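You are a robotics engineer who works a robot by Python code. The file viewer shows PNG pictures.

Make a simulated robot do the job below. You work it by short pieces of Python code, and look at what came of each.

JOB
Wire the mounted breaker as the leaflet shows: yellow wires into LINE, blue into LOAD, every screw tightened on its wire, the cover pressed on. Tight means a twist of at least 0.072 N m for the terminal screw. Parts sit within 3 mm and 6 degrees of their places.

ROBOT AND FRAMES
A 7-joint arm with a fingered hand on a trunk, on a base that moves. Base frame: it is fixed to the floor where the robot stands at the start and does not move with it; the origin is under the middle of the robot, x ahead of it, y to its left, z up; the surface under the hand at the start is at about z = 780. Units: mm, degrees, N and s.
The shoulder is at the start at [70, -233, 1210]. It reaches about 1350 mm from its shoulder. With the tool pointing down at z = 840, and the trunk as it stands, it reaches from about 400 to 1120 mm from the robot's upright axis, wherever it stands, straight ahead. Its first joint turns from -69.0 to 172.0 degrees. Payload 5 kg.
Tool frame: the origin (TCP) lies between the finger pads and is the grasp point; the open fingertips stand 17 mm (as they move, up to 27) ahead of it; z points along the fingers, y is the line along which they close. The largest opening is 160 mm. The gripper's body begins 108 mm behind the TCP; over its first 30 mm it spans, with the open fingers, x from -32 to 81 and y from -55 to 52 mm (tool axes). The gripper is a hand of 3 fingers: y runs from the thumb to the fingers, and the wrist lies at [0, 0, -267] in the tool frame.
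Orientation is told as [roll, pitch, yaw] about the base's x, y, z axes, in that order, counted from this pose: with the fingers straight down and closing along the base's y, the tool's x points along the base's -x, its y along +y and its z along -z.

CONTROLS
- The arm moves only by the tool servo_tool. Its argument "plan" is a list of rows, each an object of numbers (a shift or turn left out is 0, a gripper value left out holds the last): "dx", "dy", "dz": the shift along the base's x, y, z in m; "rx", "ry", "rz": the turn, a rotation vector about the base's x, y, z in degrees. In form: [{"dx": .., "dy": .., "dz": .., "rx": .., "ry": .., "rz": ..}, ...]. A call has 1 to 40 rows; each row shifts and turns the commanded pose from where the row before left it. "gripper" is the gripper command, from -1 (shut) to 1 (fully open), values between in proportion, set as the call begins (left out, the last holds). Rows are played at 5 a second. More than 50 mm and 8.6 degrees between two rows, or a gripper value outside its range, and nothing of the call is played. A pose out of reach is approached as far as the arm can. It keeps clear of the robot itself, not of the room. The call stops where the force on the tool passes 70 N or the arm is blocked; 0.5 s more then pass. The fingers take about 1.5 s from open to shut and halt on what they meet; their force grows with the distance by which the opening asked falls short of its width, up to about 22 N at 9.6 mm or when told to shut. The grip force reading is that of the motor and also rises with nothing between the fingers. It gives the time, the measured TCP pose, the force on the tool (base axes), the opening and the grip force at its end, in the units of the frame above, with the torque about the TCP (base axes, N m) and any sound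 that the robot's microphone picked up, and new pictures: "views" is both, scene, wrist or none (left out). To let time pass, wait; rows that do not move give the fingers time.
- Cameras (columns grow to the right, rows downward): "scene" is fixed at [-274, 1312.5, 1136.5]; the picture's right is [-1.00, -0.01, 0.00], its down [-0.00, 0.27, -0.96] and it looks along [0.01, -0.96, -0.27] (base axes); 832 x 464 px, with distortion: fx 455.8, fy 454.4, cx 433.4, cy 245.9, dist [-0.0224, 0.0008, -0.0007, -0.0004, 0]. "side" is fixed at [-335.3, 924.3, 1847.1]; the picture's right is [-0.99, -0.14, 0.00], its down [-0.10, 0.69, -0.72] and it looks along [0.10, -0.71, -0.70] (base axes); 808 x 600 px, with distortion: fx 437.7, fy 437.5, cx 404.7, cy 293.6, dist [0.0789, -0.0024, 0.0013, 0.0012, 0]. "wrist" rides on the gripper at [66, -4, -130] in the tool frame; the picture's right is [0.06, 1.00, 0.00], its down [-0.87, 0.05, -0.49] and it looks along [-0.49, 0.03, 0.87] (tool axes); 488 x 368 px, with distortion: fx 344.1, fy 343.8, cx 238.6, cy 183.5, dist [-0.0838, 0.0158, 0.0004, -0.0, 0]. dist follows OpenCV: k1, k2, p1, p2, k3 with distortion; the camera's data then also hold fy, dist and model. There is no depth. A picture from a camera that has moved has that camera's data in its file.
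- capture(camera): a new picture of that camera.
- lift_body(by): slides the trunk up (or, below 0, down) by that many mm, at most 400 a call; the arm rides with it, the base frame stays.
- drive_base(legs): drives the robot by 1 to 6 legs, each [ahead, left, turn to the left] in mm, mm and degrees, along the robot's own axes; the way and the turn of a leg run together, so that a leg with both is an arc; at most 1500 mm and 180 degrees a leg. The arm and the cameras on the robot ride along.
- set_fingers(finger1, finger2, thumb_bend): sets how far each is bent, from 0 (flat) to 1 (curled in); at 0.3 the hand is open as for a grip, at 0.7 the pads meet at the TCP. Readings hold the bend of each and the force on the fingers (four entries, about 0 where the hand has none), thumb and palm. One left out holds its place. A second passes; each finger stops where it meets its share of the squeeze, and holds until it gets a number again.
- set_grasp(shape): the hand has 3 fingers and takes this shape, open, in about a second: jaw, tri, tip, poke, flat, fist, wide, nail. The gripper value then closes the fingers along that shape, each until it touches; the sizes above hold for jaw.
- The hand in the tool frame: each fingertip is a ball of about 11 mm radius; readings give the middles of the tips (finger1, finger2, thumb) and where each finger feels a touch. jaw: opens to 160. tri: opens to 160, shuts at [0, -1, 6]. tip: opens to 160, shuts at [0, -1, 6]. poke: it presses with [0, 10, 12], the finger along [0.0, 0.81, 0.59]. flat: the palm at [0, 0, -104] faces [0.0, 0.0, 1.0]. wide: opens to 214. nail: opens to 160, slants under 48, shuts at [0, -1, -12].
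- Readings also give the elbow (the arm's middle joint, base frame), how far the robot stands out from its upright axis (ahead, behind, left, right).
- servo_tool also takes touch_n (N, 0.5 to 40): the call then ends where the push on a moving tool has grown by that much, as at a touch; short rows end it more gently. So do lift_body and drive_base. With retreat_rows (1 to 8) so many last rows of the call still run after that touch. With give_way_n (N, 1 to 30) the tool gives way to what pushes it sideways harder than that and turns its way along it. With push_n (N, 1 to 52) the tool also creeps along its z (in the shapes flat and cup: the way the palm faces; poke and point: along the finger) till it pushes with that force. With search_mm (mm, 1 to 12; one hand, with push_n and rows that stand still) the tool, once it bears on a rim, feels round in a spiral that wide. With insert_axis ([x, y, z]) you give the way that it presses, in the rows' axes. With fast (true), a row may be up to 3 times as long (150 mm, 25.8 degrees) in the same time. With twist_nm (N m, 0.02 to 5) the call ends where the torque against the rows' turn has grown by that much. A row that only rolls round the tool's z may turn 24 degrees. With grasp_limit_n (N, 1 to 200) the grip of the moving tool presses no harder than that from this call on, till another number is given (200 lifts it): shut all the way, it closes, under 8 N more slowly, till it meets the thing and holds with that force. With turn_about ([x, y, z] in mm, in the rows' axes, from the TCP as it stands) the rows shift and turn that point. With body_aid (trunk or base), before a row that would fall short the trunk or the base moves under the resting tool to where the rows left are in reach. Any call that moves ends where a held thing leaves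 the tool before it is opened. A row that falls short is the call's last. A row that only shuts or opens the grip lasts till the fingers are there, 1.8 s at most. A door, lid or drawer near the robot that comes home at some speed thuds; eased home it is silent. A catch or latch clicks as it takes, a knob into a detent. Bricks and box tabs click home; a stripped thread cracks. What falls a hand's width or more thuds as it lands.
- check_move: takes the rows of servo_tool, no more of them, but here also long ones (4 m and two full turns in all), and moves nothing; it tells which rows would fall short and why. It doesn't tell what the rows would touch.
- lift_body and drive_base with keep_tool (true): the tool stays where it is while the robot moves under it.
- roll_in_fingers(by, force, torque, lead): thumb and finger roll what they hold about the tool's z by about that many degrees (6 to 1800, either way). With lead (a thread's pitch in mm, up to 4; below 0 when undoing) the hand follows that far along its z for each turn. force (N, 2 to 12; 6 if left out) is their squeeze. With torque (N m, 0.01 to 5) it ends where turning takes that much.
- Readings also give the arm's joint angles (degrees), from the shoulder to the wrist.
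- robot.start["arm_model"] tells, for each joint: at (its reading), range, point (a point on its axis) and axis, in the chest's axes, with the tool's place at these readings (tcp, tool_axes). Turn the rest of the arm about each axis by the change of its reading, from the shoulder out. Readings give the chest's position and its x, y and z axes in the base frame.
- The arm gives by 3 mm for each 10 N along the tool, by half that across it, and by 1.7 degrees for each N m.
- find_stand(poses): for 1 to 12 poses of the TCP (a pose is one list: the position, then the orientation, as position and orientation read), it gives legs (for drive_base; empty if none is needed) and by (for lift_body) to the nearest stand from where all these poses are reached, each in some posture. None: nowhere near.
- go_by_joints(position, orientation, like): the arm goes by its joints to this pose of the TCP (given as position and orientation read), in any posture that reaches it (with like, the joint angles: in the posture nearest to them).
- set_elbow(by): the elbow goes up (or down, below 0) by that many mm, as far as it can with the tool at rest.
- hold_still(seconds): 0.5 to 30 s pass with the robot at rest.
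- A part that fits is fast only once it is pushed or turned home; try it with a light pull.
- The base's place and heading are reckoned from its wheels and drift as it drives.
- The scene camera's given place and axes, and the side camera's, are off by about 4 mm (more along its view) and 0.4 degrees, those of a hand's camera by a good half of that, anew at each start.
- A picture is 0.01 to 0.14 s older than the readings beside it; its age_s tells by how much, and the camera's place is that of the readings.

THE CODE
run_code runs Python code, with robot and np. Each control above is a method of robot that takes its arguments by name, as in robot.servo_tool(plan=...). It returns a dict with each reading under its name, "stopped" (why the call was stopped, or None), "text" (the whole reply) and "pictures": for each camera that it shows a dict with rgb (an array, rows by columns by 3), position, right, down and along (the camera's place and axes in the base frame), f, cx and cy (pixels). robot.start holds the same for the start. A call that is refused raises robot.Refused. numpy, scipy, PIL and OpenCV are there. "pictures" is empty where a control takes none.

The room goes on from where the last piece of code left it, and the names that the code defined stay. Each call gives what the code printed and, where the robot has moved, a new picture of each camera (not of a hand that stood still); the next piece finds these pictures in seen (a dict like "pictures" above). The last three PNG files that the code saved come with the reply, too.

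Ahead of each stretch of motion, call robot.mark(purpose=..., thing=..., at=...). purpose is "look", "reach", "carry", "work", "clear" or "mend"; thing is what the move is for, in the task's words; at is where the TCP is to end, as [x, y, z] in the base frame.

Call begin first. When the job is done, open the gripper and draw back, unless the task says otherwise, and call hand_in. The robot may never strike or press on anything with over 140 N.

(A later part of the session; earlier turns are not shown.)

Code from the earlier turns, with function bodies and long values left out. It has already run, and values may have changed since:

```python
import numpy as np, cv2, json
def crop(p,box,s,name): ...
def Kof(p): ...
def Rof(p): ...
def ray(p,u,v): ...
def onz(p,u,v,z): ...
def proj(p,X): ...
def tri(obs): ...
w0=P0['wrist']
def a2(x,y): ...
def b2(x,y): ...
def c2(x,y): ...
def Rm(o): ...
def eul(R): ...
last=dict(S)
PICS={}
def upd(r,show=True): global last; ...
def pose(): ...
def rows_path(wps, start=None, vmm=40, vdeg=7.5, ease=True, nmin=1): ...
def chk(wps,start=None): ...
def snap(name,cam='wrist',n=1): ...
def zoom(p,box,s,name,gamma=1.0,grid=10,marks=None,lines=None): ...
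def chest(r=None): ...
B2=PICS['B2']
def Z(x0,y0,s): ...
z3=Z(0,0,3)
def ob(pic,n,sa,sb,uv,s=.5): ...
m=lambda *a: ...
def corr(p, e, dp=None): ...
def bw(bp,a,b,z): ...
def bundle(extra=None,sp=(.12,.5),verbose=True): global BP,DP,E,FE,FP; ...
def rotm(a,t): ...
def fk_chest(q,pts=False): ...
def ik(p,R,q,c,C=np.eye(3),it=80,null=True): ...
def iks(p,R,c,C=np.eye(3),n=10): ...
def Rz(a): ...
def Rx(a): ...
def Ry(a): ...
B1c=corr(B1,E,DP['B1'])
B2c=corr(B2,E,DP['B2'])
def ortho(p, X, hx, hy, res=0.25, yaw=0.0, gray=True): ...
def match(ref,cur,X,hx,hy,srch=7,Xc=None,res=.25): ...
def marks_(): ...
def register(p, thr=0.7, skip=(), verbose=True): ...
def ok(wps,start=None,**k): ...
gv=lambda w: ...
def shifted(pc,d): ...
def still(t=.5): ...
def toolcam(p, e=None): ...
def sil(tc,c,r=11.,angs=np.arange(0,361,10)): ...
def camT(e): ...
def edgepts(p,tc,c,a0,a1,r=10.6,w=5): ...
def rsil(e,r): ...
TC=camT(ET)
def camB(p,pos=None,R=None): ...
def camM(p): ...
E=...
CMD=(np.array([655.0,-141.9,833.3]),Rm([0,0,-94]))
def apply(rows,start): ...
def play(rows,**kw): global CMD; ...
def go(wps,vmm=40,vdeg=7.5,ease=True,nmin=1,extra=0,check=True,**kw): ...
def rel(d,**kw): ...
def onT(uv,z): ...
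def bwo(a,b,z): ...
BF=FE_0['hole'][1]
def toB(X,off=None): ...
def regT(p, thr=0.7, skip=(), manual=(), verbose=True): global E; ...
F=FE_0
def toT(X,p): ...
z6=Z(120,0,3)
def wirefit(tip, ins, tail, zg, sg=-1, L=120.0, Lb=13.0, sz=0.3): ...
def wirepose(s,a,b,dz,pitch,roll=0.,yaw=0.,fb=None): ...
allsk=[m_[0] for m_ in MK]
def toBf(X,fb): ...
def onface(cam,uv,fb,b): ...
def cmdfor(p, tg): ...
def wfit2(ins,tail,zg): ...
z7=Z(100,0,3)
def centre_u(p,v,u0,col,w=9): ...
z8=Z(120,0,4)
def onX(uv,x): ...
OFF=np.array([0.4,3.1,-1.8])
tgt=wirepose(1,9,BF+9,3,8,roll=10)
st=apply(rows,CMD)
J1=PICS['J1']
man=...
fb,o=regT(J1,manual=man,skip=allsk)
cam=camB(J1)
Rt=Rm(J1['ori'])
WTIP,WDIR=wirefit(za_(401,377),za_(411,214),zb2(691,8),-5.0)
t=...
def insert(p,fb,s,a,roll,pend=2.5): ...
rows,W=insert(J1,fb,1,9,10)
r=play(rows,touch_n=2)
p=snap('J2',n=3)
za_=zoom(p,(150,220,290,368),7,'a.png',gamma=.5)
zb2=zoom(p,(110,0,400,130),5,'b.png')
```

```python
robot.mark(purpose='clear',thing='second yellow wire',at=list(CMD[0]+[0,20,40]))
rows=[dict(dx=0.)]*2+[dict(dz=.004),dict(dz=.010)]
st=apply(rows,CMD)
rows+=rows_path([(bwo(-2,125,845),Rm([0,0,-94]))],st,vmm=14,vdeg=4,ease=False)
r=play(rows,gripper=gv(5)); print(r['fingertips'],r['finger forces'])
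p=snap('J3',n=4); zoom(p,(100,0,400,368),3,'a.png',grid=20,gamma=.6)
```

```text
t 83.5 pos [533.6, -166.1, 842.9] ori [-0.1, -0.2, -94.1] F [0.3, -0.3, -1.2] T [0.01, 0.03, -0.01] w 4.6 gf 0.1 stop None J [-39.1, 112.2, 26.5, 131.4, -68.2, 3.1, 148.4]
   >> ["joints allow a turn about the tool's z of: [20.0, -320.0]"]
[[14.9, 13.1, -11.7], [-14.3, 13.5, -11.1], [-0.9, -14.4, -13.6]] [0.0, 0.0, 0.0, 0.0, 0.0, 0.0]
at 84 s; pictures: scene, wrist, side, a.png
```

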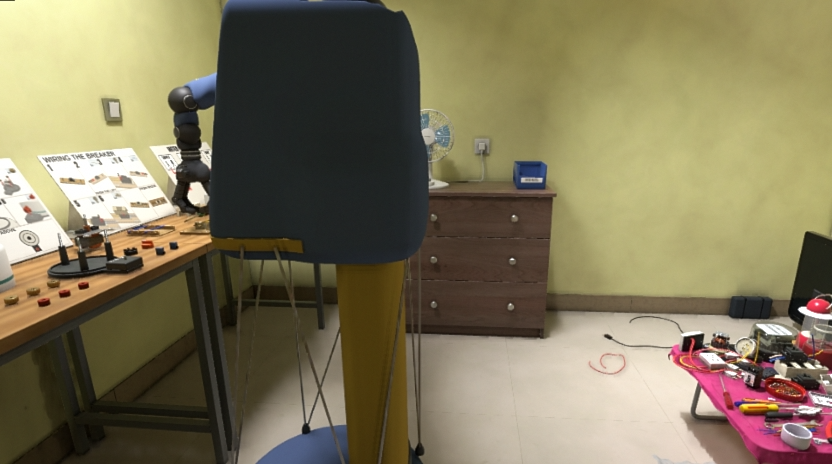

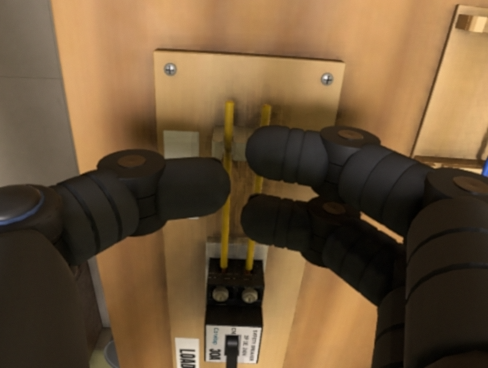

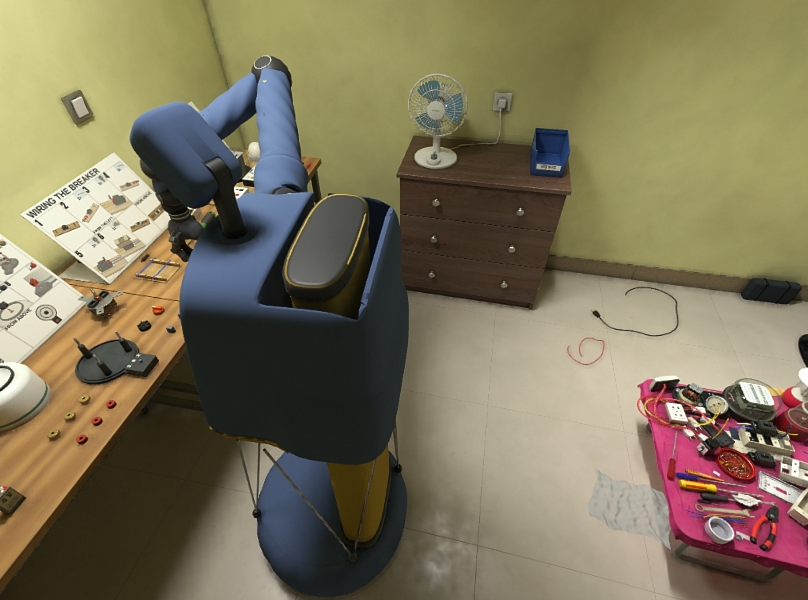

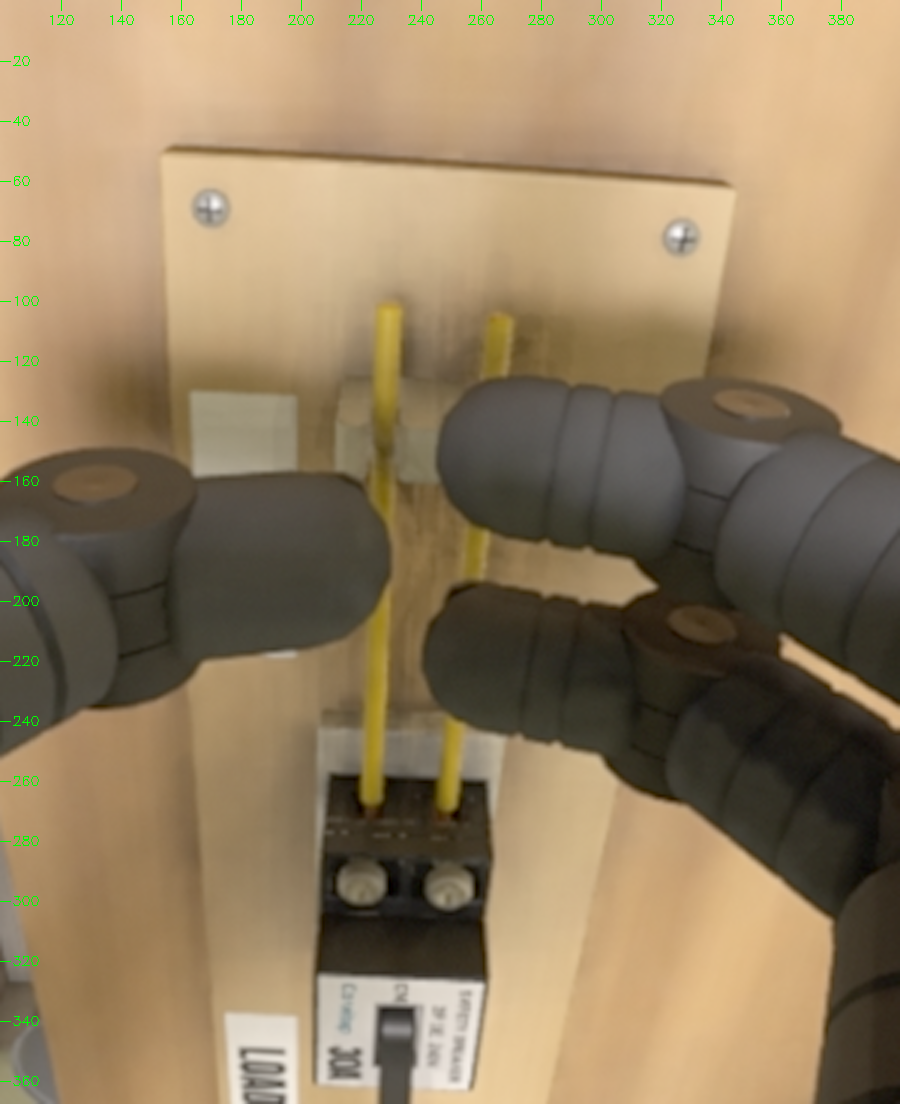

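```python
J3=PICS['J3']
fb,o=regT(J3,manual=[((-F['bs'][0],F['bs'][1],F['bs'][2]),z7(211,207)),((F['bs'][0],F['bs'][1],F['bs'][2]),z7(682,237))],skip=('bs11','bs-11','plLOAD','gLOAD','LOAD','plLINE','gLINE','LINE'))
cam=camB(J3); zz=fb(0,100,810.3)[2]
for a,b in(((389,302),(371,806)),((500,313),(447,812))): print('tail',toBf(onz(cam,*z7(*a),zz-1),fb),'ins',toBf(onz(cam,*z7(*b),zz+2),fb))
zoom(w0,(235,95,420,220),7,'a.png')
zoom(B2,(270,220,420,368),7,'b.png')
zoom(PICS['B4'],(230,205,400,368),7,'c.png')
```

```text
labA 0.9 [ 1.3   3.86 -1.8 ] [214.57 344.46]
   labB 0.87 [ 1.26  3.9  -1.8 ] [249.52 345.82]
offset [ 1.26  3.77 -1.9  -0.05  0.01 -0.01] n 4 res [-0.  -0.1  0.  -0.  -0.2  0.1  0.2  0. ]
tail [ -9.3  145.55 809.34] ins [ -7.97  38.45 812.25]
tail [  8.85 144.84 809.34] ins [  8.19  37.73 812.25]
at 84 s; pictures: a.png, b.png, c.png
```

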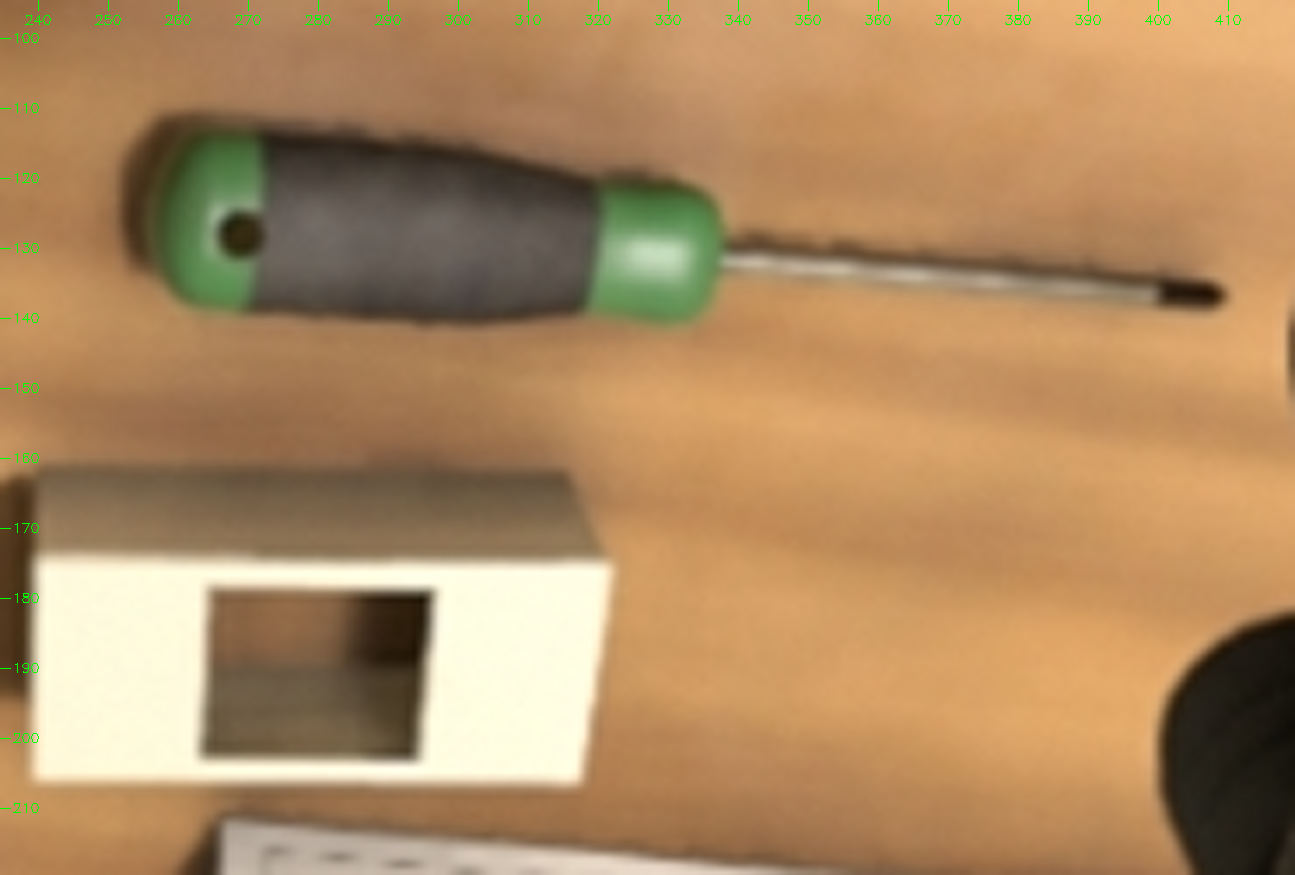

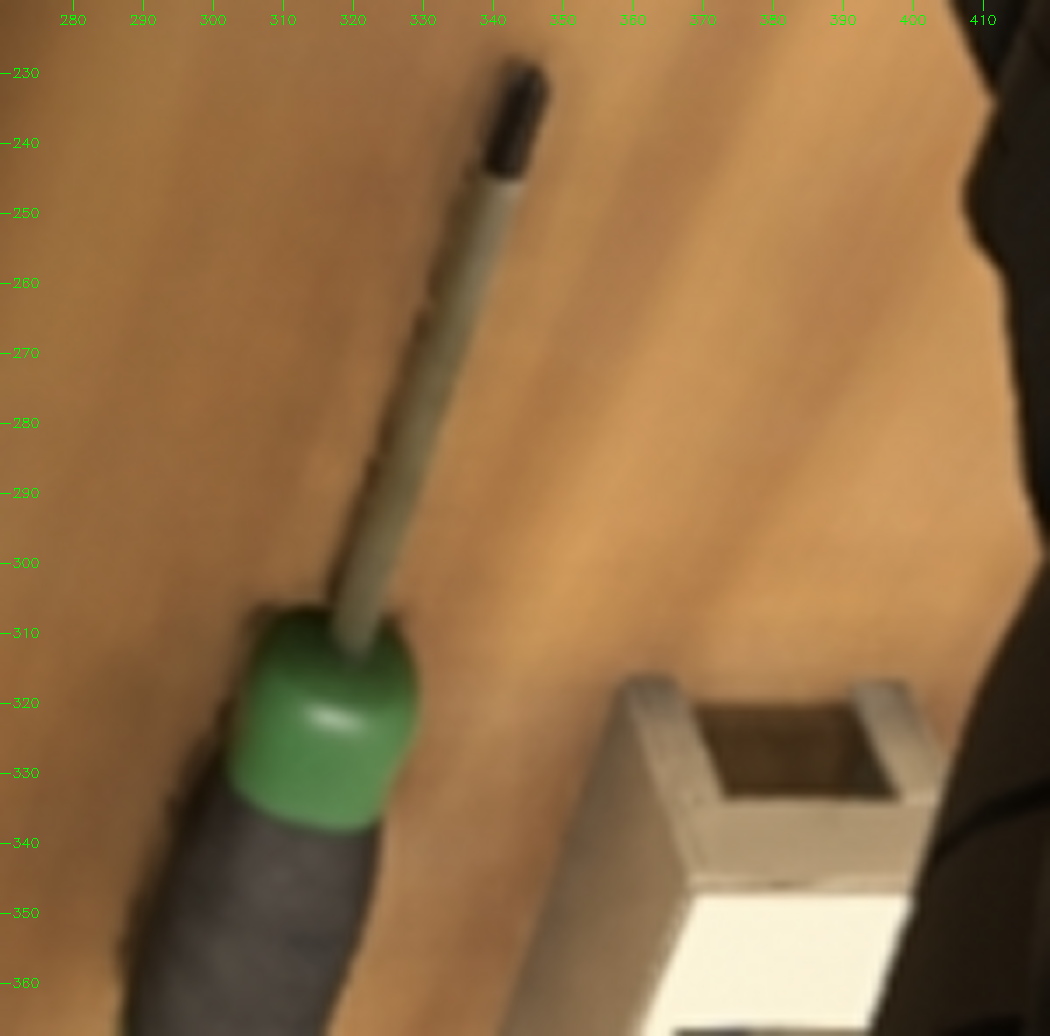

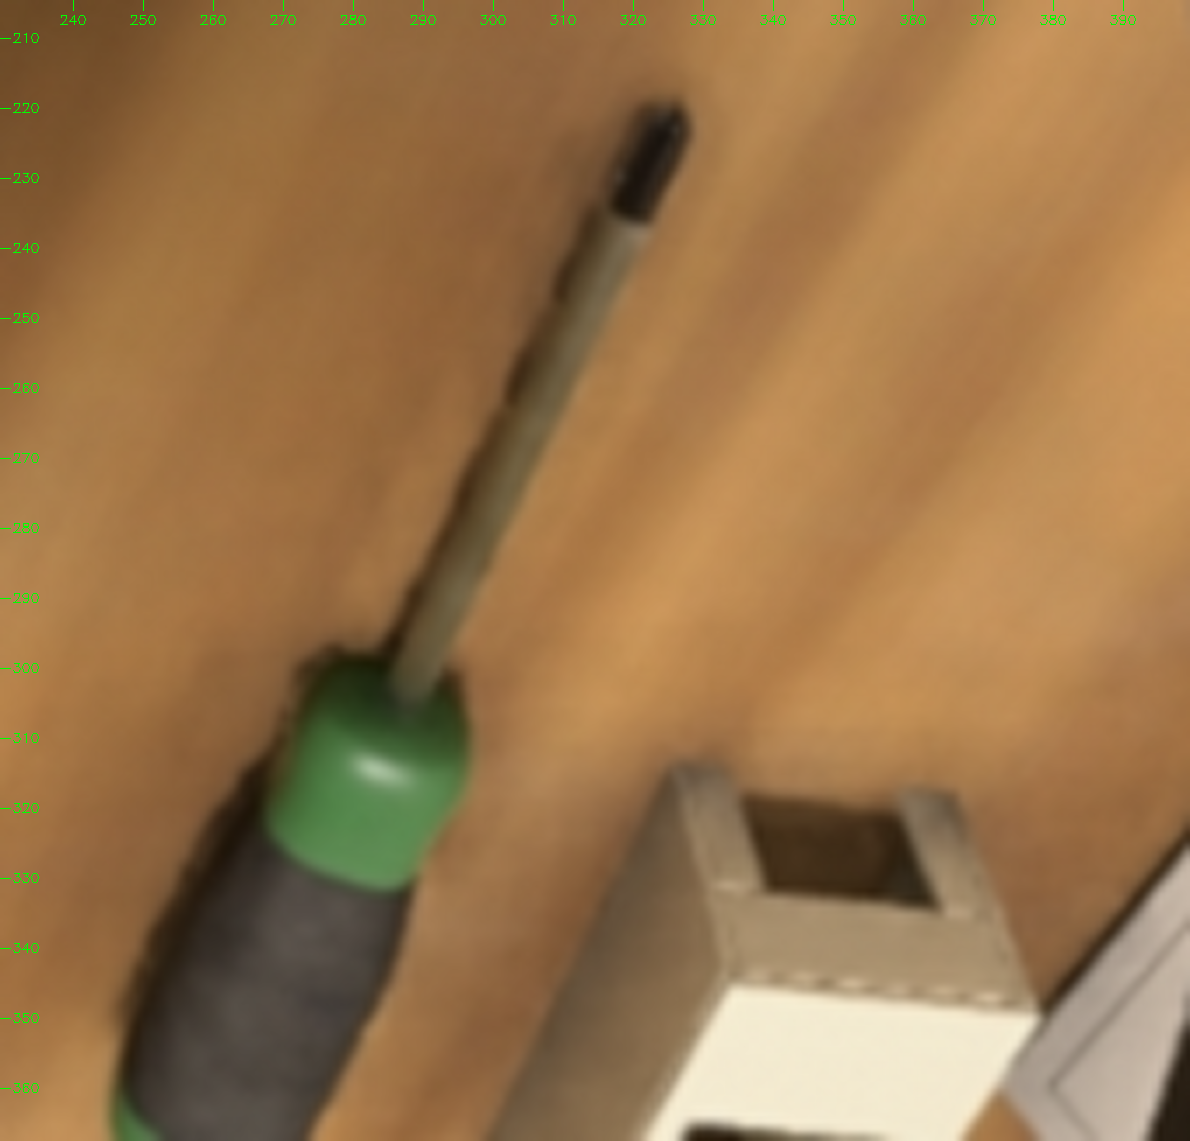

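```python
w0c=shifted(corr(w0,E,DP['w0']),OFF); B1s=shifted(B1c,OFF); B2s=shifted(B2c,OFF)
zA=Z(235,95,7); zB=Z(270,220,7); zC=Z(230,205,7)
B4s=corr(PICS['B4'],E); B4s=shifted(B4s,OFF-np.array([-.6,2.9,-.2]))
tip=tri([(w0c,*zA(1226,295)),(B2s,*zB(535,63)),(B4s,*zC(678,103)),(B1s,*z3(268,599))]); print('tip',tip)
ent=tri([(w0c,*zA(722,256)),(B2s,*zB(353,643)),(B4s,*zC(409,700))]); print('entry',ent)
ax=(tip[0]-ent[0]); print(np.linalg.norm(ax)); ax/=np.linalg.norm(ax); print(ax)
ZT=779+OFF[2]+1.2
for n,a in dict(butt=(160,215),hole=(240,233),band=(260,221),mid=(430,231),neck=(597,249)).items(): print(n,onz(w0c,*zA(*a),793.5))
for n,a,b in[('butt',(260,130),(250,311)),('mid',(430,142),(420,321)),('neck',(600,183),(588,314)),('collar',(670,181),(660,324))]:
    o1,d1=ray(w0c,*zA(*a));o2,d2=ray(w0c,*zA(*b)); D=np.linalg.norm(onz(w0c,*zA(*np.mean([a,b],0)),793.5)-o1); print(n,'dia',D*np.arccos(d1@d2))
print('cover')
c1=tri([(w0c,*zA(612,563)),(B2s,*zB(695,893)),(B4s,*zC(730,985))]);print(c1)
c2=tri([(w0c,*zA(581,785)),(B4s,*zC(1040,1015))]);print(c2)
c3=tri([(w0c,*zA(568,472)),(B2s,*zB(622,680)),(B4s,*zC(670,766))]);print(c3)
zc=c1[0][2]
for n,a in dict(A=(612,563),B=(581,785),C=(32,780),D=(33,555),w1=(209,588),w2=(436,591),w3=(418,760),w4=(200,757)).items(): print(n,onz(w0c,*zA(*a),zc))
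print('supply',onz(w0c,*z3(553,166),815),onz(w0c,*z3(532,340),832),onz(w0c,*z3(522,583),832),'meter board',onz(w0c,*z3(606,127),790),onz(w0c,*z3(570,597),790),'term block',onz(w0c,*z3(130,122),815))
print(tri([(w0c,*z3(303,135)),a2(1197,289)]),tri([(w0c,*z3(553,166)),a2(1150,340)]),tri([(w0c,*z3(522,583)),a2(959,300)]))
```

```text
tip (array([ 671.39, -310.22,  785.12]), [array([-0.07,  0.02]), array([-0.21,  0.03]), array([ 0.25, -0.  ]), array([0.08, 0.08])])
entry (array([ 667.85, -410.55,  793.24]), [array([-0.02,  0.31]), array([-0.38,  0.23]), array([ 0.04, -0.36])])
100.7189183631275
[ 0.04  1.   -0.08]
butt [ 666.09 -512.62  793.5 ]
hole [ 668.58 -498.08  793.5 ]
band [ 666.12 -494.76  793.5 ]
mid [ 666.08 -464.21  793.5 ]
neck [ 667.52 -433.64  793.5 ]
butt dia 31.950362222333318
mid dia 31.72733072142516
neck dia 23.41307771110981
collar dia 25.579975648619552
cover
(array([ 717.14, -427.87,  820.07]), [array([-0.  ,  0.05]), array([-0.17,  0.02]), array([ 0.11, -0.04])])
(array([ 764.02, -425.46,  820.38]), [array([-0.05, -0.33]), array([0.43, 0.22])])
(array([ 717.27, -428.24,  781.87]), [array([-0.02, -0.14]), array([-0.28,  0.17]), array([ 0.47, -0.08])])
A [ 717.07 -427.88  820.07]
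B [ 764.73 -425.2   820.07]
C [ 769.5  -529.2   820.07]
D [ 721.61 -531.94  820.07]
w1 [ 726.46 -499.9   820.07]
w2 [ 724.66 -458.86  820.07]
w3 [ 760.87 -457.04  820.07]
w4 [ 762.54 -498.08  820.07]
supply [ 583.38 -599.81  815.  ] [ 643.11 -605.88  832.  ] [ 748.61 -612.78  832.  ] meter board [ 572.19 -583.3   790.  ] [ 780.97 -598.09  790.  ] term block [ 573.9  -752.27  815.  ]
(array([ 575.64, -680.88,  834.13]), [array([1.44, 2.  ]), array([ 0.53, -0.14])]) (array([ 582.43, -596.08,  833.79]), [array([1.1 , 2.16]), array([ 0.59, -0.06])]) (array([ 746.87, -609.04,  845.76]), [array([1.21, 4.8 ]), array([1.57, 0.48])])
at 84 s; pictures: none, as the robot has not moved
```

```python
def track(poses,q=None,label=''):
    q=np.array(last['joint angles']) if q is None else q; c,C=chest(); c=c+[2.5,-5,-4]
    for p,R in poses:
        q,e,m,el=ik(p,R,q,c,C,it=40); print(label,np.round(p),eul(R).round(),q.round(),round(e,1),round(m))
    return q
Rp=Ry(-7)@Rz(-2)@Rx(-4)@Rm([0,0,90])
P=[([600,-320,890],Rm([0,0,0])),([665,-481,860],Rp),([665,-481,803],Rp),([665,-470,880],Rp),([680,-380,940],Rz(45)@Rx(-35)@Rm([0,0,88]))]
for gam in(65,75,90):
    g=np.radians(gam); P.append((np.array([580+170*np.cos(g),-300,786+170*np.sin(g)]),Ry(-(90-gam)/25*65)@Rm([0,0,176])))
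P+=[([538,-265,1005],Rm([0,0,a])) for a in(190,90,0,-120)]
track(P)
N2=PICS['N2']; 
for z in (0,): 
    a=onT(z6(100,325),-1); print(a); 
zoom(N2,(110,75,230,170),9,'a.png')
```

```text
[ 600 -320  890] [0. 0. 0.] [-22. 121.   1. 114. -56.  17.  36.] 0.0 26
 [ 665 -481  860] [-7.  4. 88.] [-27. 117.  -2.  96. -51.  14. -67.] 0.0 30
 [ 665 -481  803] [-7.  4. 88.] [-34. 115.   2.  95. -48.  11. -67.] 0.0 32
 [ 665 -470  880] [-7.  4. 88.] [-25. 118.  -2.  98. -52.  15. -66.] 0.0 29
 [ 680 -380  940] [ -1.  35. 133.] [-20. 119.   2. 121. -56. -21. -92.] 0.0 23
 [ 652. -300.  940.] [ -9.  65. 171.] [  13.  113.  -56.  132.   22.  -26. -172.] 2.2 0
 [ 624. -300.  950.] [ -3.  39. 175.] [  11.  120.  -35.  131.  -22.  -12. -145.] 0.0 13
 [ 580. -300.  956.] [  0.   0. 176.] [ -14.  124.   -2.  118.  -58.   21. -138.] 0.0 23
 [ 538 -265 1005] [   0.    0. -170.] [  -5.  126.   -4.  125.  -60.   24. -148.] 0.0 19
 [ 538 -265 1005] [ 0.  0. 90.] [ -5. 126.  -4. 125. -61.  24. -48.] 0.0 19
 [ 538 -265 1005] [0. 0. 0.] [ -5. 126.  -3. 125. -61.  24.  42.] 0.0 19
 [ 538 -265 1005] [   0.    0. -120.] [ -5. 124.  -2. 125. -64.  23. 161.] 0.0 11
[ 25.71 -34.49  -1.  ]
at 84 s; pictures: a.png
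```

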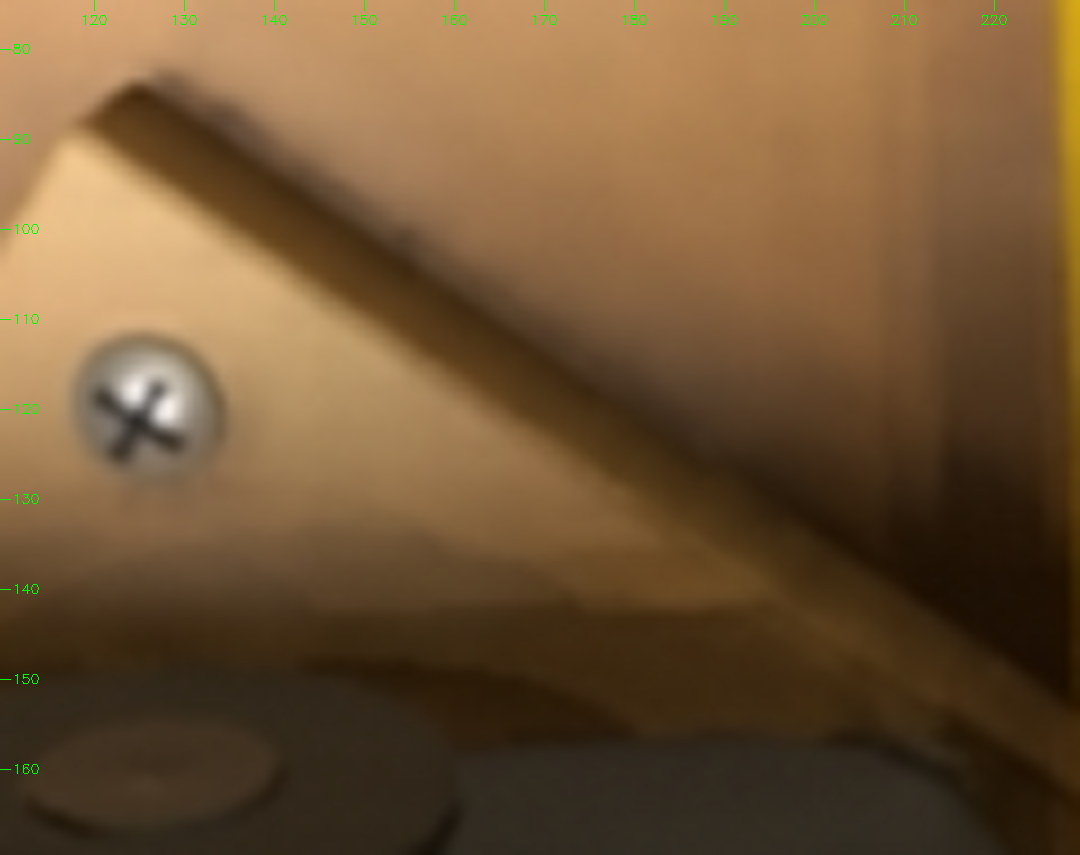

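```python
zz_=Z(110,75,9); a=onT(zz_(75,128),-.7); o_,d_=ray(TC,*zz_(135,84)); t_=((a-o_)[:2]@d_[:2])/(d_[:2]@d_[:2]); print('board thickness',(o_+t_*d_)-a)
robot.mark(purpose='reach',thing='screwdriver',at=[665,-481,803])
w1=([555,-200,885],Rm([0,0,-60])); w2=([657,-481,862],Rp)
ok([w1,([610,-330,900],Rm([0,0,10])),w2],start=CMD)
r=go([(CMD[0]+[0,0,12],CMD[1]),w1],vmm=22,vdeg=8.4,ease=False)
r=upd(robot.set_grasp(shape='jaw'))
r=go([([610,-330,900],Rm([0,0,10])),w2],vdeg=8.4,gripper=gv(42),grasp_limit_n=200,extra=1); print(r['fingertips'])
p=snap('D1',n=4); zoom(p,(0,0,488,368),3,'a.png',grid=20,gamma=.7)
```

```text
board thickness [-0.12  0.1   8.25]
t 84.9 pos [552.7, -199.1, 885.4] ori [-0.2, 0.3, -59.8] F [-0.9, -0.1, -0.2] T [0.04, -0.02, 0.04] w 4.6 gf 0.1 stop None J [-30.9, 112.5, 22.3, 127.5, -70.2, 8.9, 109.2]
   >> ["joints allow a turn about the tool's z of: [60.0, -280.0]"]
t 85.8 pos [553.1, -199.1, 885.5] ori [-0.3, 0.3, -60.0] F [0.7, 0.0, 0.2] T [-0.04, 0.01, 0.03] w 152.1 gf 0.0 stop None J [-31.0, 112.6, 22.3, 127.5, -70.2, 8.8, 109.5]
t 90.1 pos [655.4, -480.4, 863.3] ori [-7.0, 3.7, 87.7] F [-0.4, 0.8, -0.4] T [-0.02, -0.02, -0.04] w 41.8 gf 0.0 stop None J [-24.5, 114.4, -0.1, 97.4, -55.4, 12.3, -68.7]
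   >> ["joints allow a turn about the tool's z of: [250.0, -130.0]"]
[[14.9, 31.9, 5.9], [-14.7, 30.7, 7.3], [-1.1, -32.5, 4.3]]
at 90 s; pictures: scene, wrist, side, a.png
```

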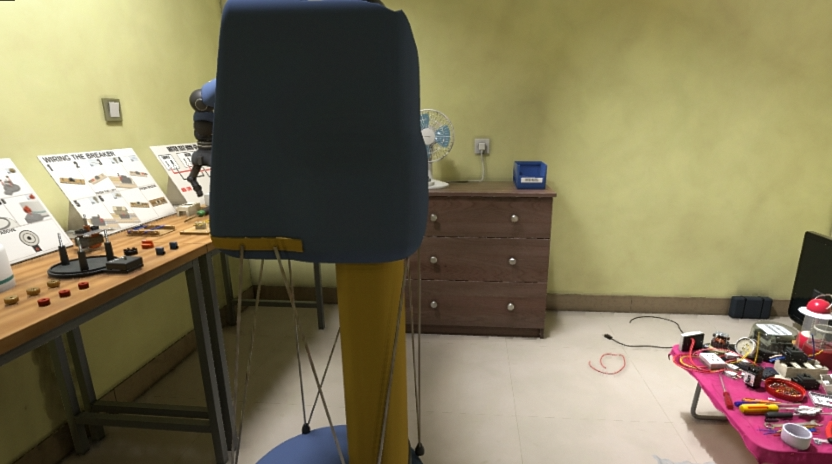

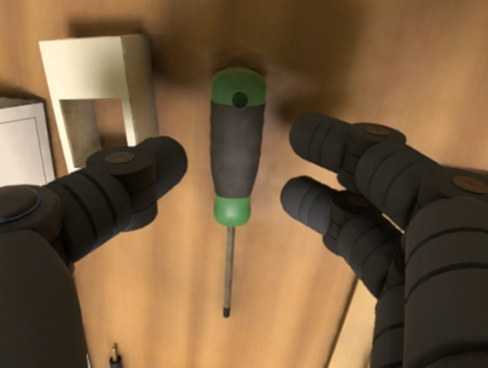

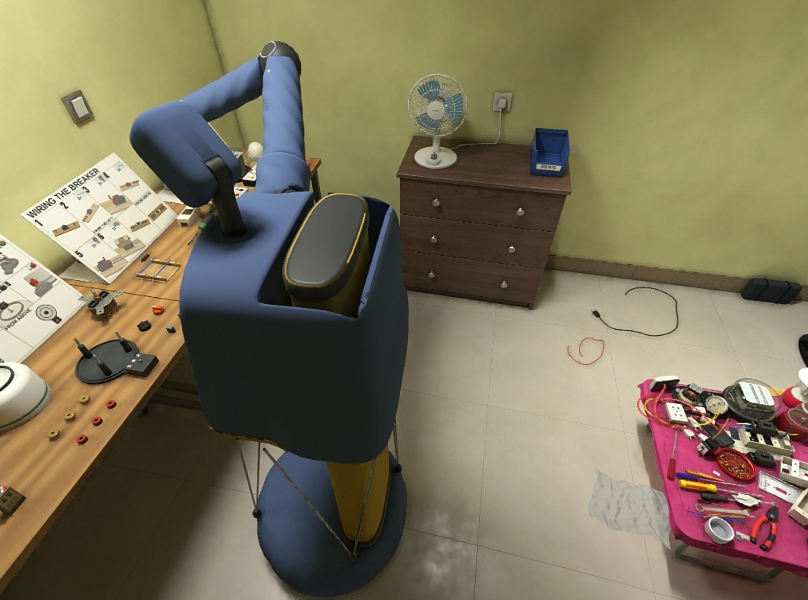

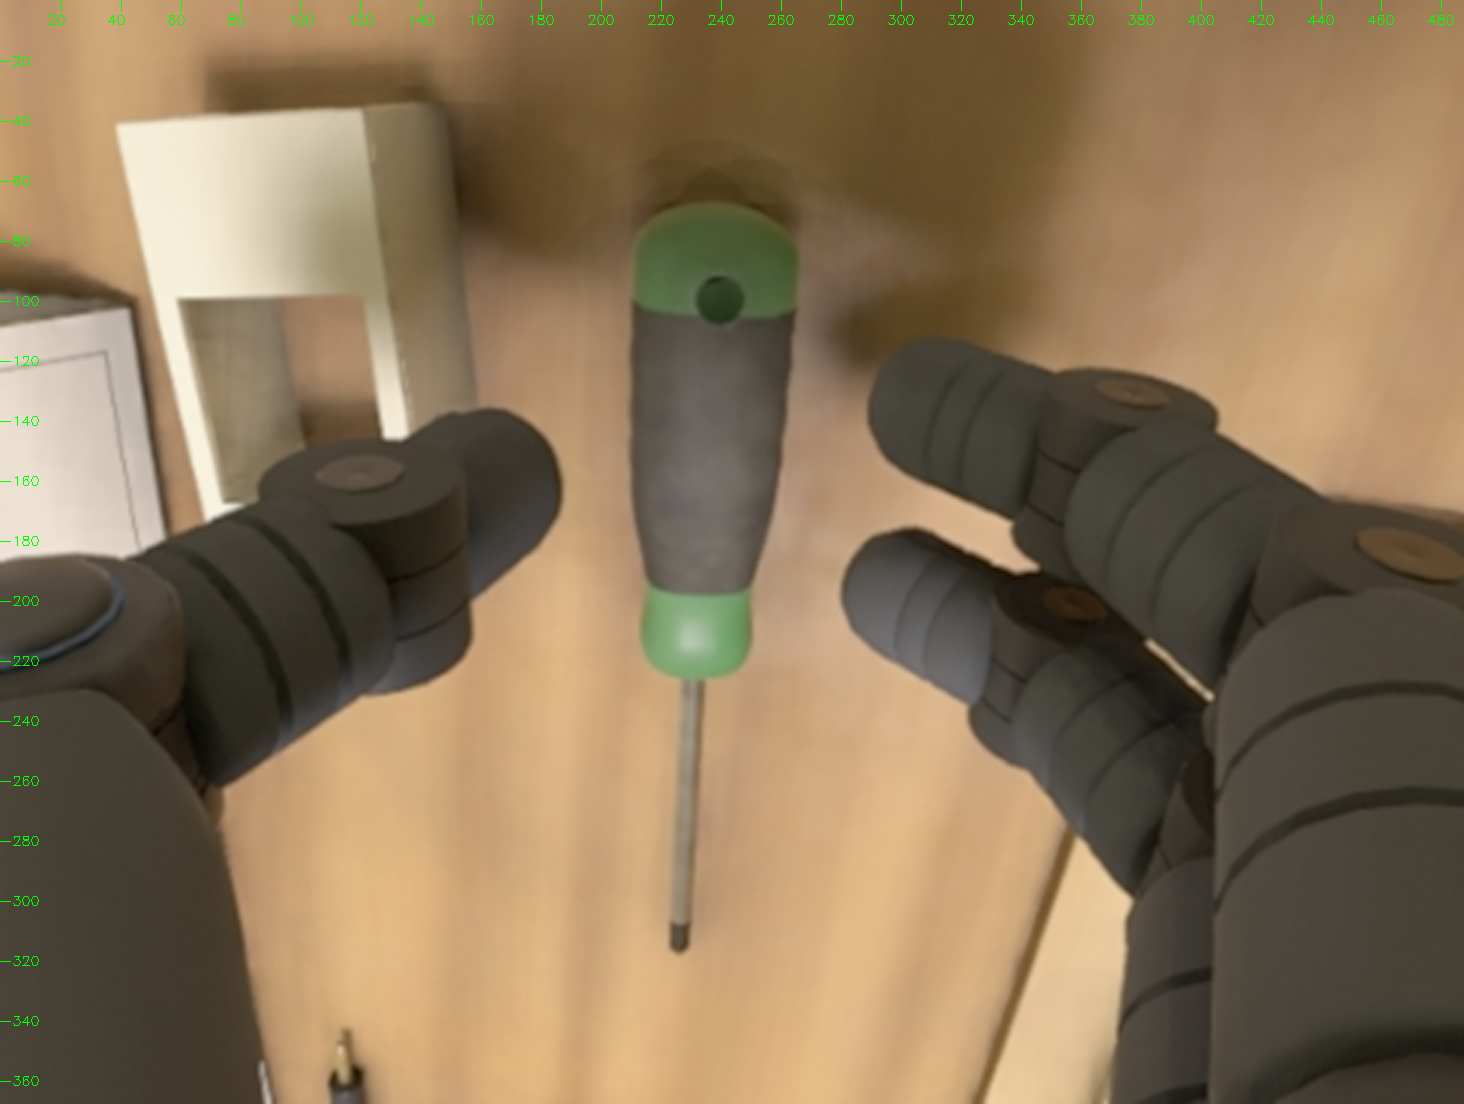

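```python
D1=PICS['D1']; cam=camM(D1)
t1=tri([(cam,*z3(679,953)),(B2s,*zB(535,63)),(B1s,*z3(268,599)),(w0c,*zA(1226,295))]); print('tip',t1)
t2=tri([(cam,*z3(715,202)),(w0c,*zA(160,222))]); print('butt',t2)
print('hole',tri([(cam,*z3(720,299)),(w0c,*zA(240,233))]))
print('cover corner D',tri([(cam,*z3(362,109)),(w0c,*zA(33,555))]),'C',tri([(cam,*z3(117,124)),(w0c,*zA(32,780))]))
cam=camB(D1)
for v,(l,r_) in {310:(632,795),400:(630,790),480:(632,779),585:(648,752)}.items():
    o1,d1=ray(TC,*z3(l,v));o2,d2=ray(TC,*z3(r_,v)); m_=(d1+d2)/np.linalg.norm(d1+d2); ang=np.arccos(d1@d2)
    X=onz(cam,*z3((l+r_)/2,v),797.7); D=np.linalg.norm(X-cam['position'])
    print(v,'axis',X,'tool',toT(X,D1),'dia',2*D*np.sin(ang/2))
print('tip tool',toT(onz(cam,*z3(679,950),785),D1),'butt tool',toT(onz(cam,*z3(715,202),798.5),D1))
print('cover top edge',[toT(onz(cam,*z3(*a),820.5),D1) for a in((362,109),(408,435))])
print('thumb knuckle',onX(z3(361,473),11.6-.5),'f1',onX(z3(1134,392),26.6))
```

```text
tip (array([ 671.28, -310.08,  785.58]), [array([-0.06, -0.77]), array([-0.16,  0.2 ]), array([0.03, 0.52]), array([0.2 , 0.08])])
butt (array([ 665.49, -513.97,  798.17]), [array([-0.38,  1.99]), array([-0.86, -0.22])])
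hole (array([ 662.34, -499.92,  810.97]), [array([ 0.16, -0.4 ]), array([0.17, 0.09])])
cover corner D (array([ 729.58, -530.79,  805.16]), [array([ 0.05, -1.16]), array([0.46, 0.09])]) C (array([ 767.85, -528.77,  822.34]), [array([-0.46, -1.05]), array([ 0.41, -0.08])])
310 axis [ 664.17 -494.59  797.7 ] tool [ 9.56 -1.18 67.  ] dia 31.51529341074746
400 axis [ 664.38 -476.39  797.7 ] tool [-8.59 -0.8  65.77] dia 32.06975906852196
480 axis [ 664.86 -459.05  797.7 ] tool [-25.9   -0.73  64.63] dia 30.503304427742012
585 axis [ 665.47 -434.36  797.7 ] tool [-50.54  -0.54  63.  ] dia 22.674093735078927
tip tool [-175.85   -0.03   67.6 ] butt tool [29.93 -2.12 67.63]
cover top edge [array([ 44.82, -62.19,  53.77]), array([-12.53, -57.56,  49.46])]
thumb knuckle [ 11.1  -44.3  -15.71] f1 [ 26.6   48.67 -13.61]
at 90 s; pictures: none, as the robot has not moved
```

```python
d=Rm(D1['ori'])@np.array([0,-.2,58.3])
r=go([(CMD[0]+d*.7,CMD[1])],vmm=14,ease=False) if False else None
r=go([(CMD[0]+d,CMD[1])],vmm=5,ease=False,touch_n=3); print(r['fingertips'],r['finger forces'])
p=snap('D2',n=2); zoom(p,(0,0,488,368),2,'a.png',grid=20,gamma=.7)
```

```text
t 93.2 pos [663.5, -485.4, 805.3] ori [-6.9, 3.7, 87.4] F [-0.1, -0.6, -0.2] T [-0.01, -0.05, 0.01] w 41.8 gf 0.1 stop None J [-33.0, 113.8, 2.6, 95.4, -50.5, 10.4, -68.1]
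   >> ["joints allow a turn about the tool's z of: [250.0, -130.0]"]
[[14.9, 31.9, 5.9], [-14.7, 30.7, 7.3], [-1.1, -32.5, 4.3]] [0.0, 0.0, 0.0, 0.1, 0.0, 0.0]
at 93 s; pictures: scene, wrist, side, a.png
```

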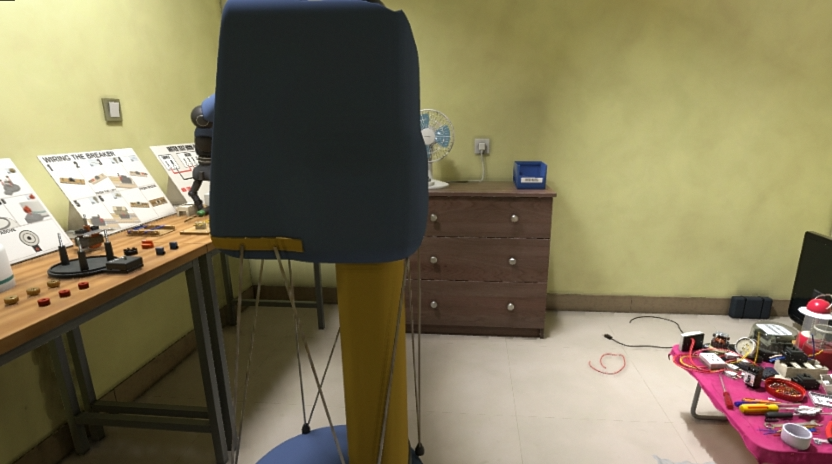

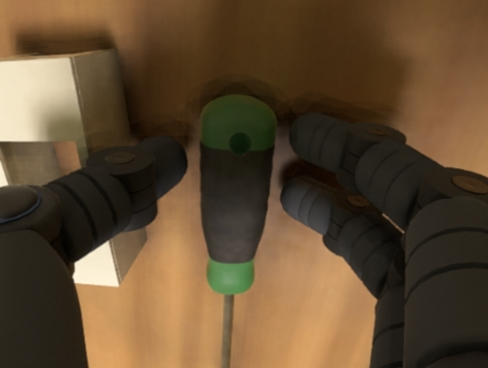

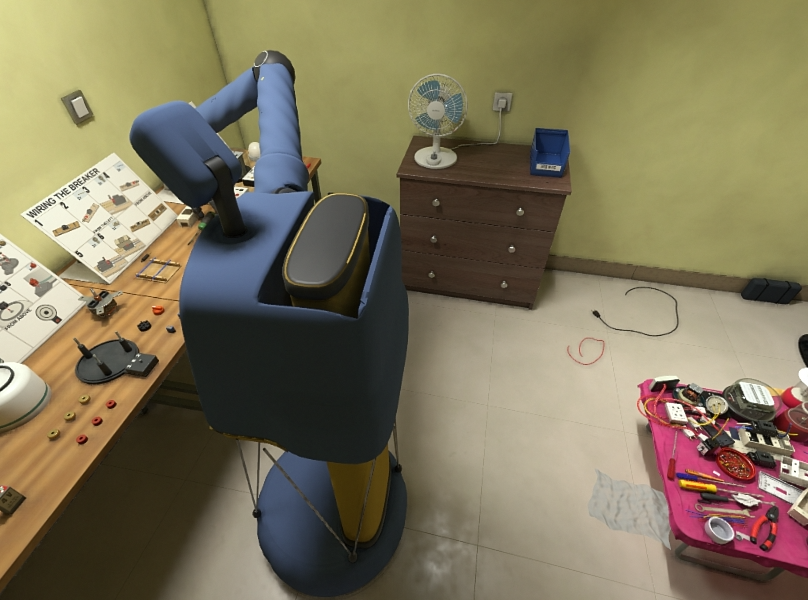

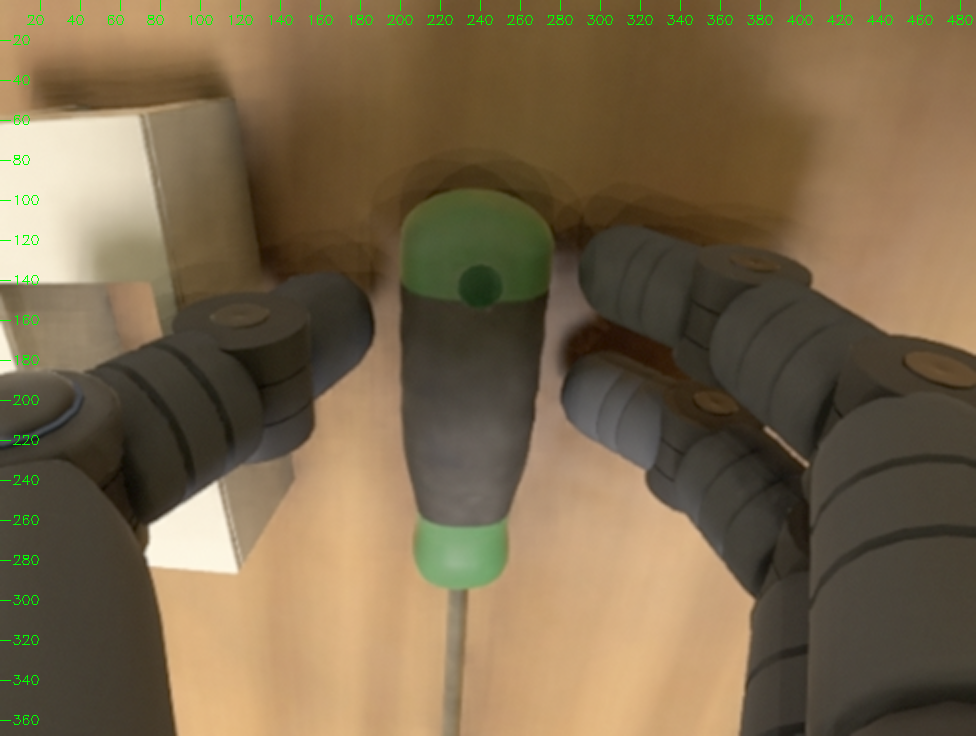

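```python
SDPICK=(np.array(last['position']),Rm(last['orientation']))
r=play([dict(dx=0.)]*2,gripper=-1,grasp_limit_n=15); print(r['fingertips'],r['finger forces'])
robot.mark(purpose='carry',thing='screwdriver',at=[660,-480,860])
r=go([(CMD[0]+CMD[1]@np.array([0,0,-20.]),CMD[1]),(CMD[0]+[-6,8,55],CMD[1])],vmm=14); print(r['fingertips'],r['finger forces'])
p=snap('D3',n=2); zoom(p,(0,0,488,368),2,'a.png',grid=20,gamma=.7)
```

```text
t 94.5 pos [663.6, -485.4, 805.4] ori [-6.9, 3.7, 87.4] F [0.4, -0.2, 0.2] T [0.02, 0.02, 0.0] w 24.9 gf 15.1 stop None J [-33.0, 113.8, 2.6, 95.4, -50.4, 10.4, -68.1]
   >> ['mean force: [0.1, -0.1, 0.0]', 'touch: [[14.8, 12.9, 5.8], [-14.9, 15.8, 5.9], [-0.2, -14.6, 5.3]]', "joints allow a turn about the tool's z of: [250.0, -130.0]"]
[[14.9, 21.3, 5.4], [-14.0, 25.1, 7.2], [0.1, -25.2, 5.2]] [4.4, 6.0, 0.0, 0.0, 10.6, 0.1]
t 96.0 pos [658.4, -477.1, 858.4] ori [-7.0, 3.8, 87.4] F [0.2, 0.8, -1.6] T [-0.03, -0.01, 0.0] w 25.0 gf 15.1 stop None J [-25.2, 114.7, 0.0, 97.8, -54.6, 11.9, -67.8]
   >> ['touch: [[15.0, 12.9, 4.8], [-14.8, 15.7, 6.0], [1.2, -14.7, 4.8]]', "joints allow a turn about the tool's z of: [250.0, -130.0]"]
[[14.9, 21.3, 5.4], [-14.1, 24.2, 7.0], [0.6, -23.9, 5.3]] [6.5, 7.7, 0.0, 0.0, 13.9, 0.0]
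at 96 s; pictures: scene, wrist, side, a.png
```

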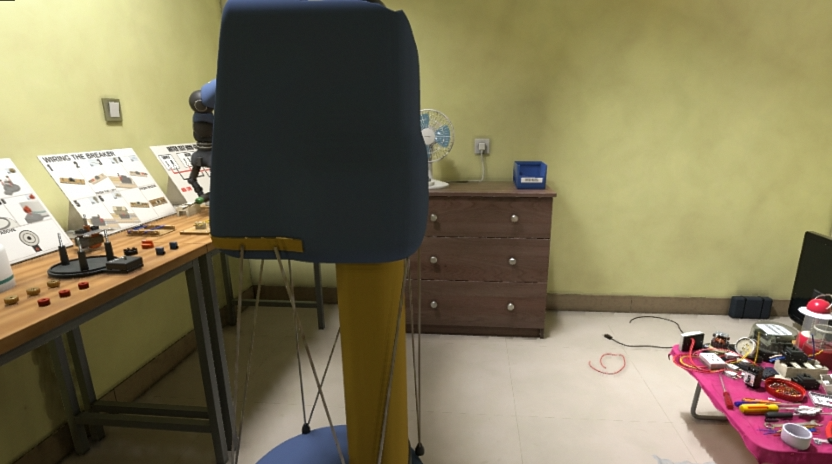

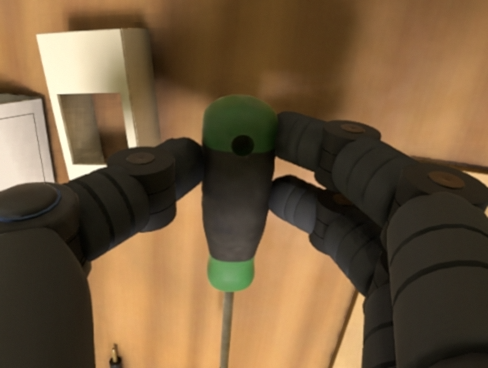

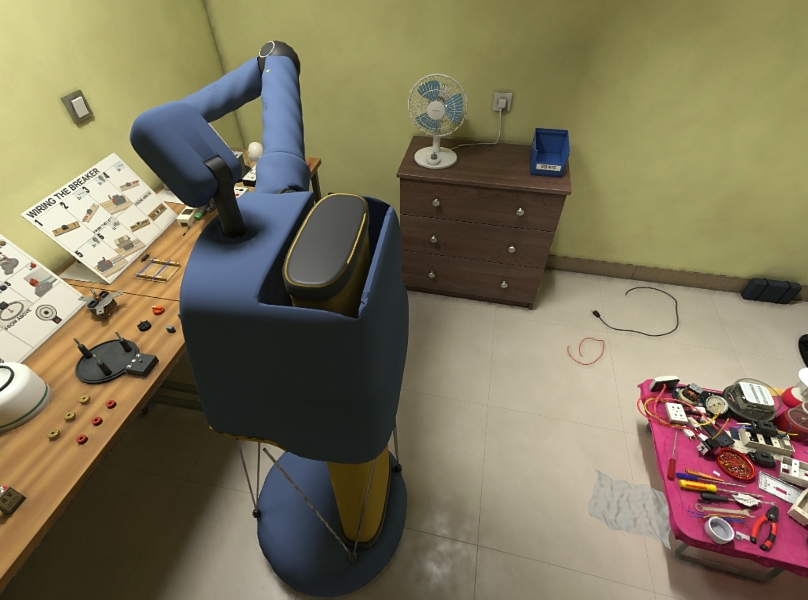

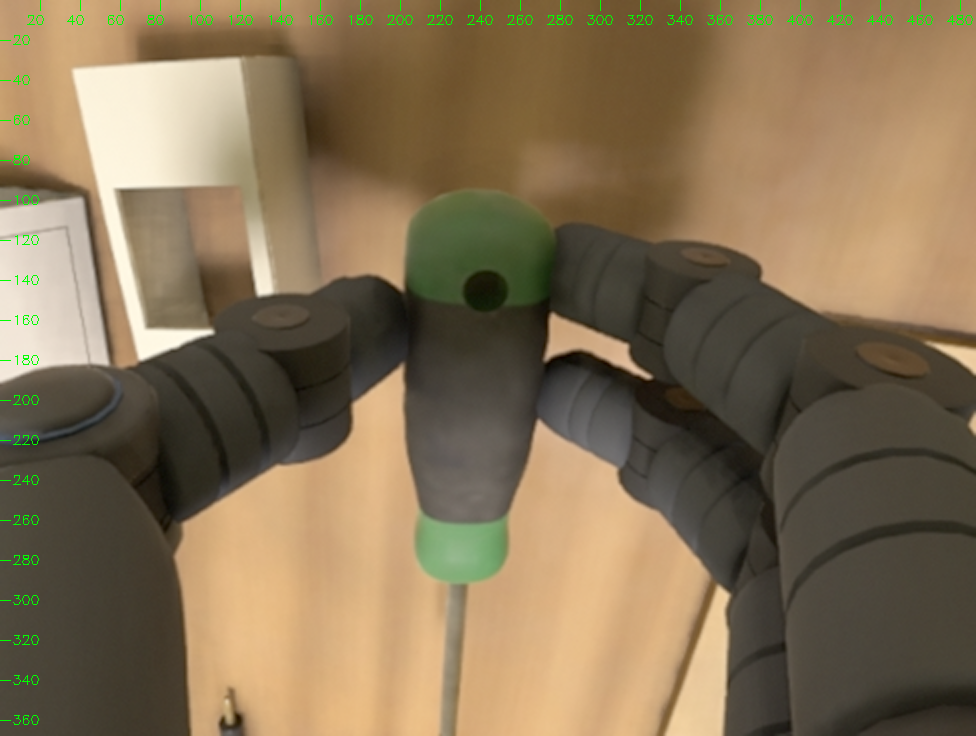

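```python
LSD=176.; GP=np.array([0,0,6.])
def pivpose(C,tau,delta,psi,L=LSD):
    # hand leaning by tau, driver by delta on the other side, tip at C
    H=Rz(psi-180); R=H@Ry(-tau)@Rm([0,0,180])
    g=C+H@np.array([np.sin(np.radians(delta)),0,np.cos(np.radians(delta))])*L
    return g-R@GP,R
PSI=168.; Ccor=bwo(52,-15,0); Ccor[2]=785.5; print(Ccor)
pre=pivpose(Ccor+[12,0,14],55,35,PSI); print(pre[0],eul(pre[1]))
wps=[([675,-430,915],Rz(20)@Rx(-14)@Rm([0,0,88])),([695,-370,945],Rz(50)@Rx(-38)@Rm([0,0,88])),pre]
for w in wps: print('tip',w[0]+w[1]@np.array([-176,0,9.]))
arc=[pivpose(Ccor,55*(1-t),35*(1-t),PSI) for t in np.linspace(0,1,7)]
print(robot.check_move(plan=rows_path(wps+arc,CMD,vmm=45,vdeg=8.4))['text'])
track(wps+arc[::2]);
```

```text
[ 578.13 -311.15  785.5 ]
[ 684.07 -331.12  947.11] [ -0.  55. 168.]
tip [ 623.14 -269.57  863.72]
tip [ 597.01 -279.76  829.62]
tip [ 592.54 -311.67  797.78]
every row is in reach
fingertips at the last pose, as now bent (base frame): [[588.0, -334.0, 962.0], [558.0, -331.0, 961.0], [583.0, -287.0, 963.0]]
 [ 675 -430  915] [ -0.  14. 108.] [-28. 124.   4. 104. -58.   9. -78.] 0.0 23
 [ 695 -370  945] [ -2.  38. 137.] [-20. 118.   3. 122. -55. -25. -98.] 0.0 22
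 [ 684. -331.  947.] [ -0.  55. 168.] [  12.  111.  -38.  130.  -12.  -34. -151.] 0.0 14
 [ 672. -331.  933.] [ -0.  55. 168.] [   9.  113.  -40.  131.   -7.  -34. -152.] 0.0 13
 [ 643. -325.  952.] [ -0.  37. 168.] [   9.  115.  -25.  129.  -38.  -17. -135.] 0.0 15
 [ 611. -318.  964.] [  0.  18. 168.] [  -0.  118.  -10.  124.  -53.    3. -131.] 0.0 20
 [ 578. -311.  968.] [  0.   0. 168.] [ -12.  125.   -3.  117.  -59.   22. -132.] 0.0 22
at 96 s; pictures: scene, wrist, side
```

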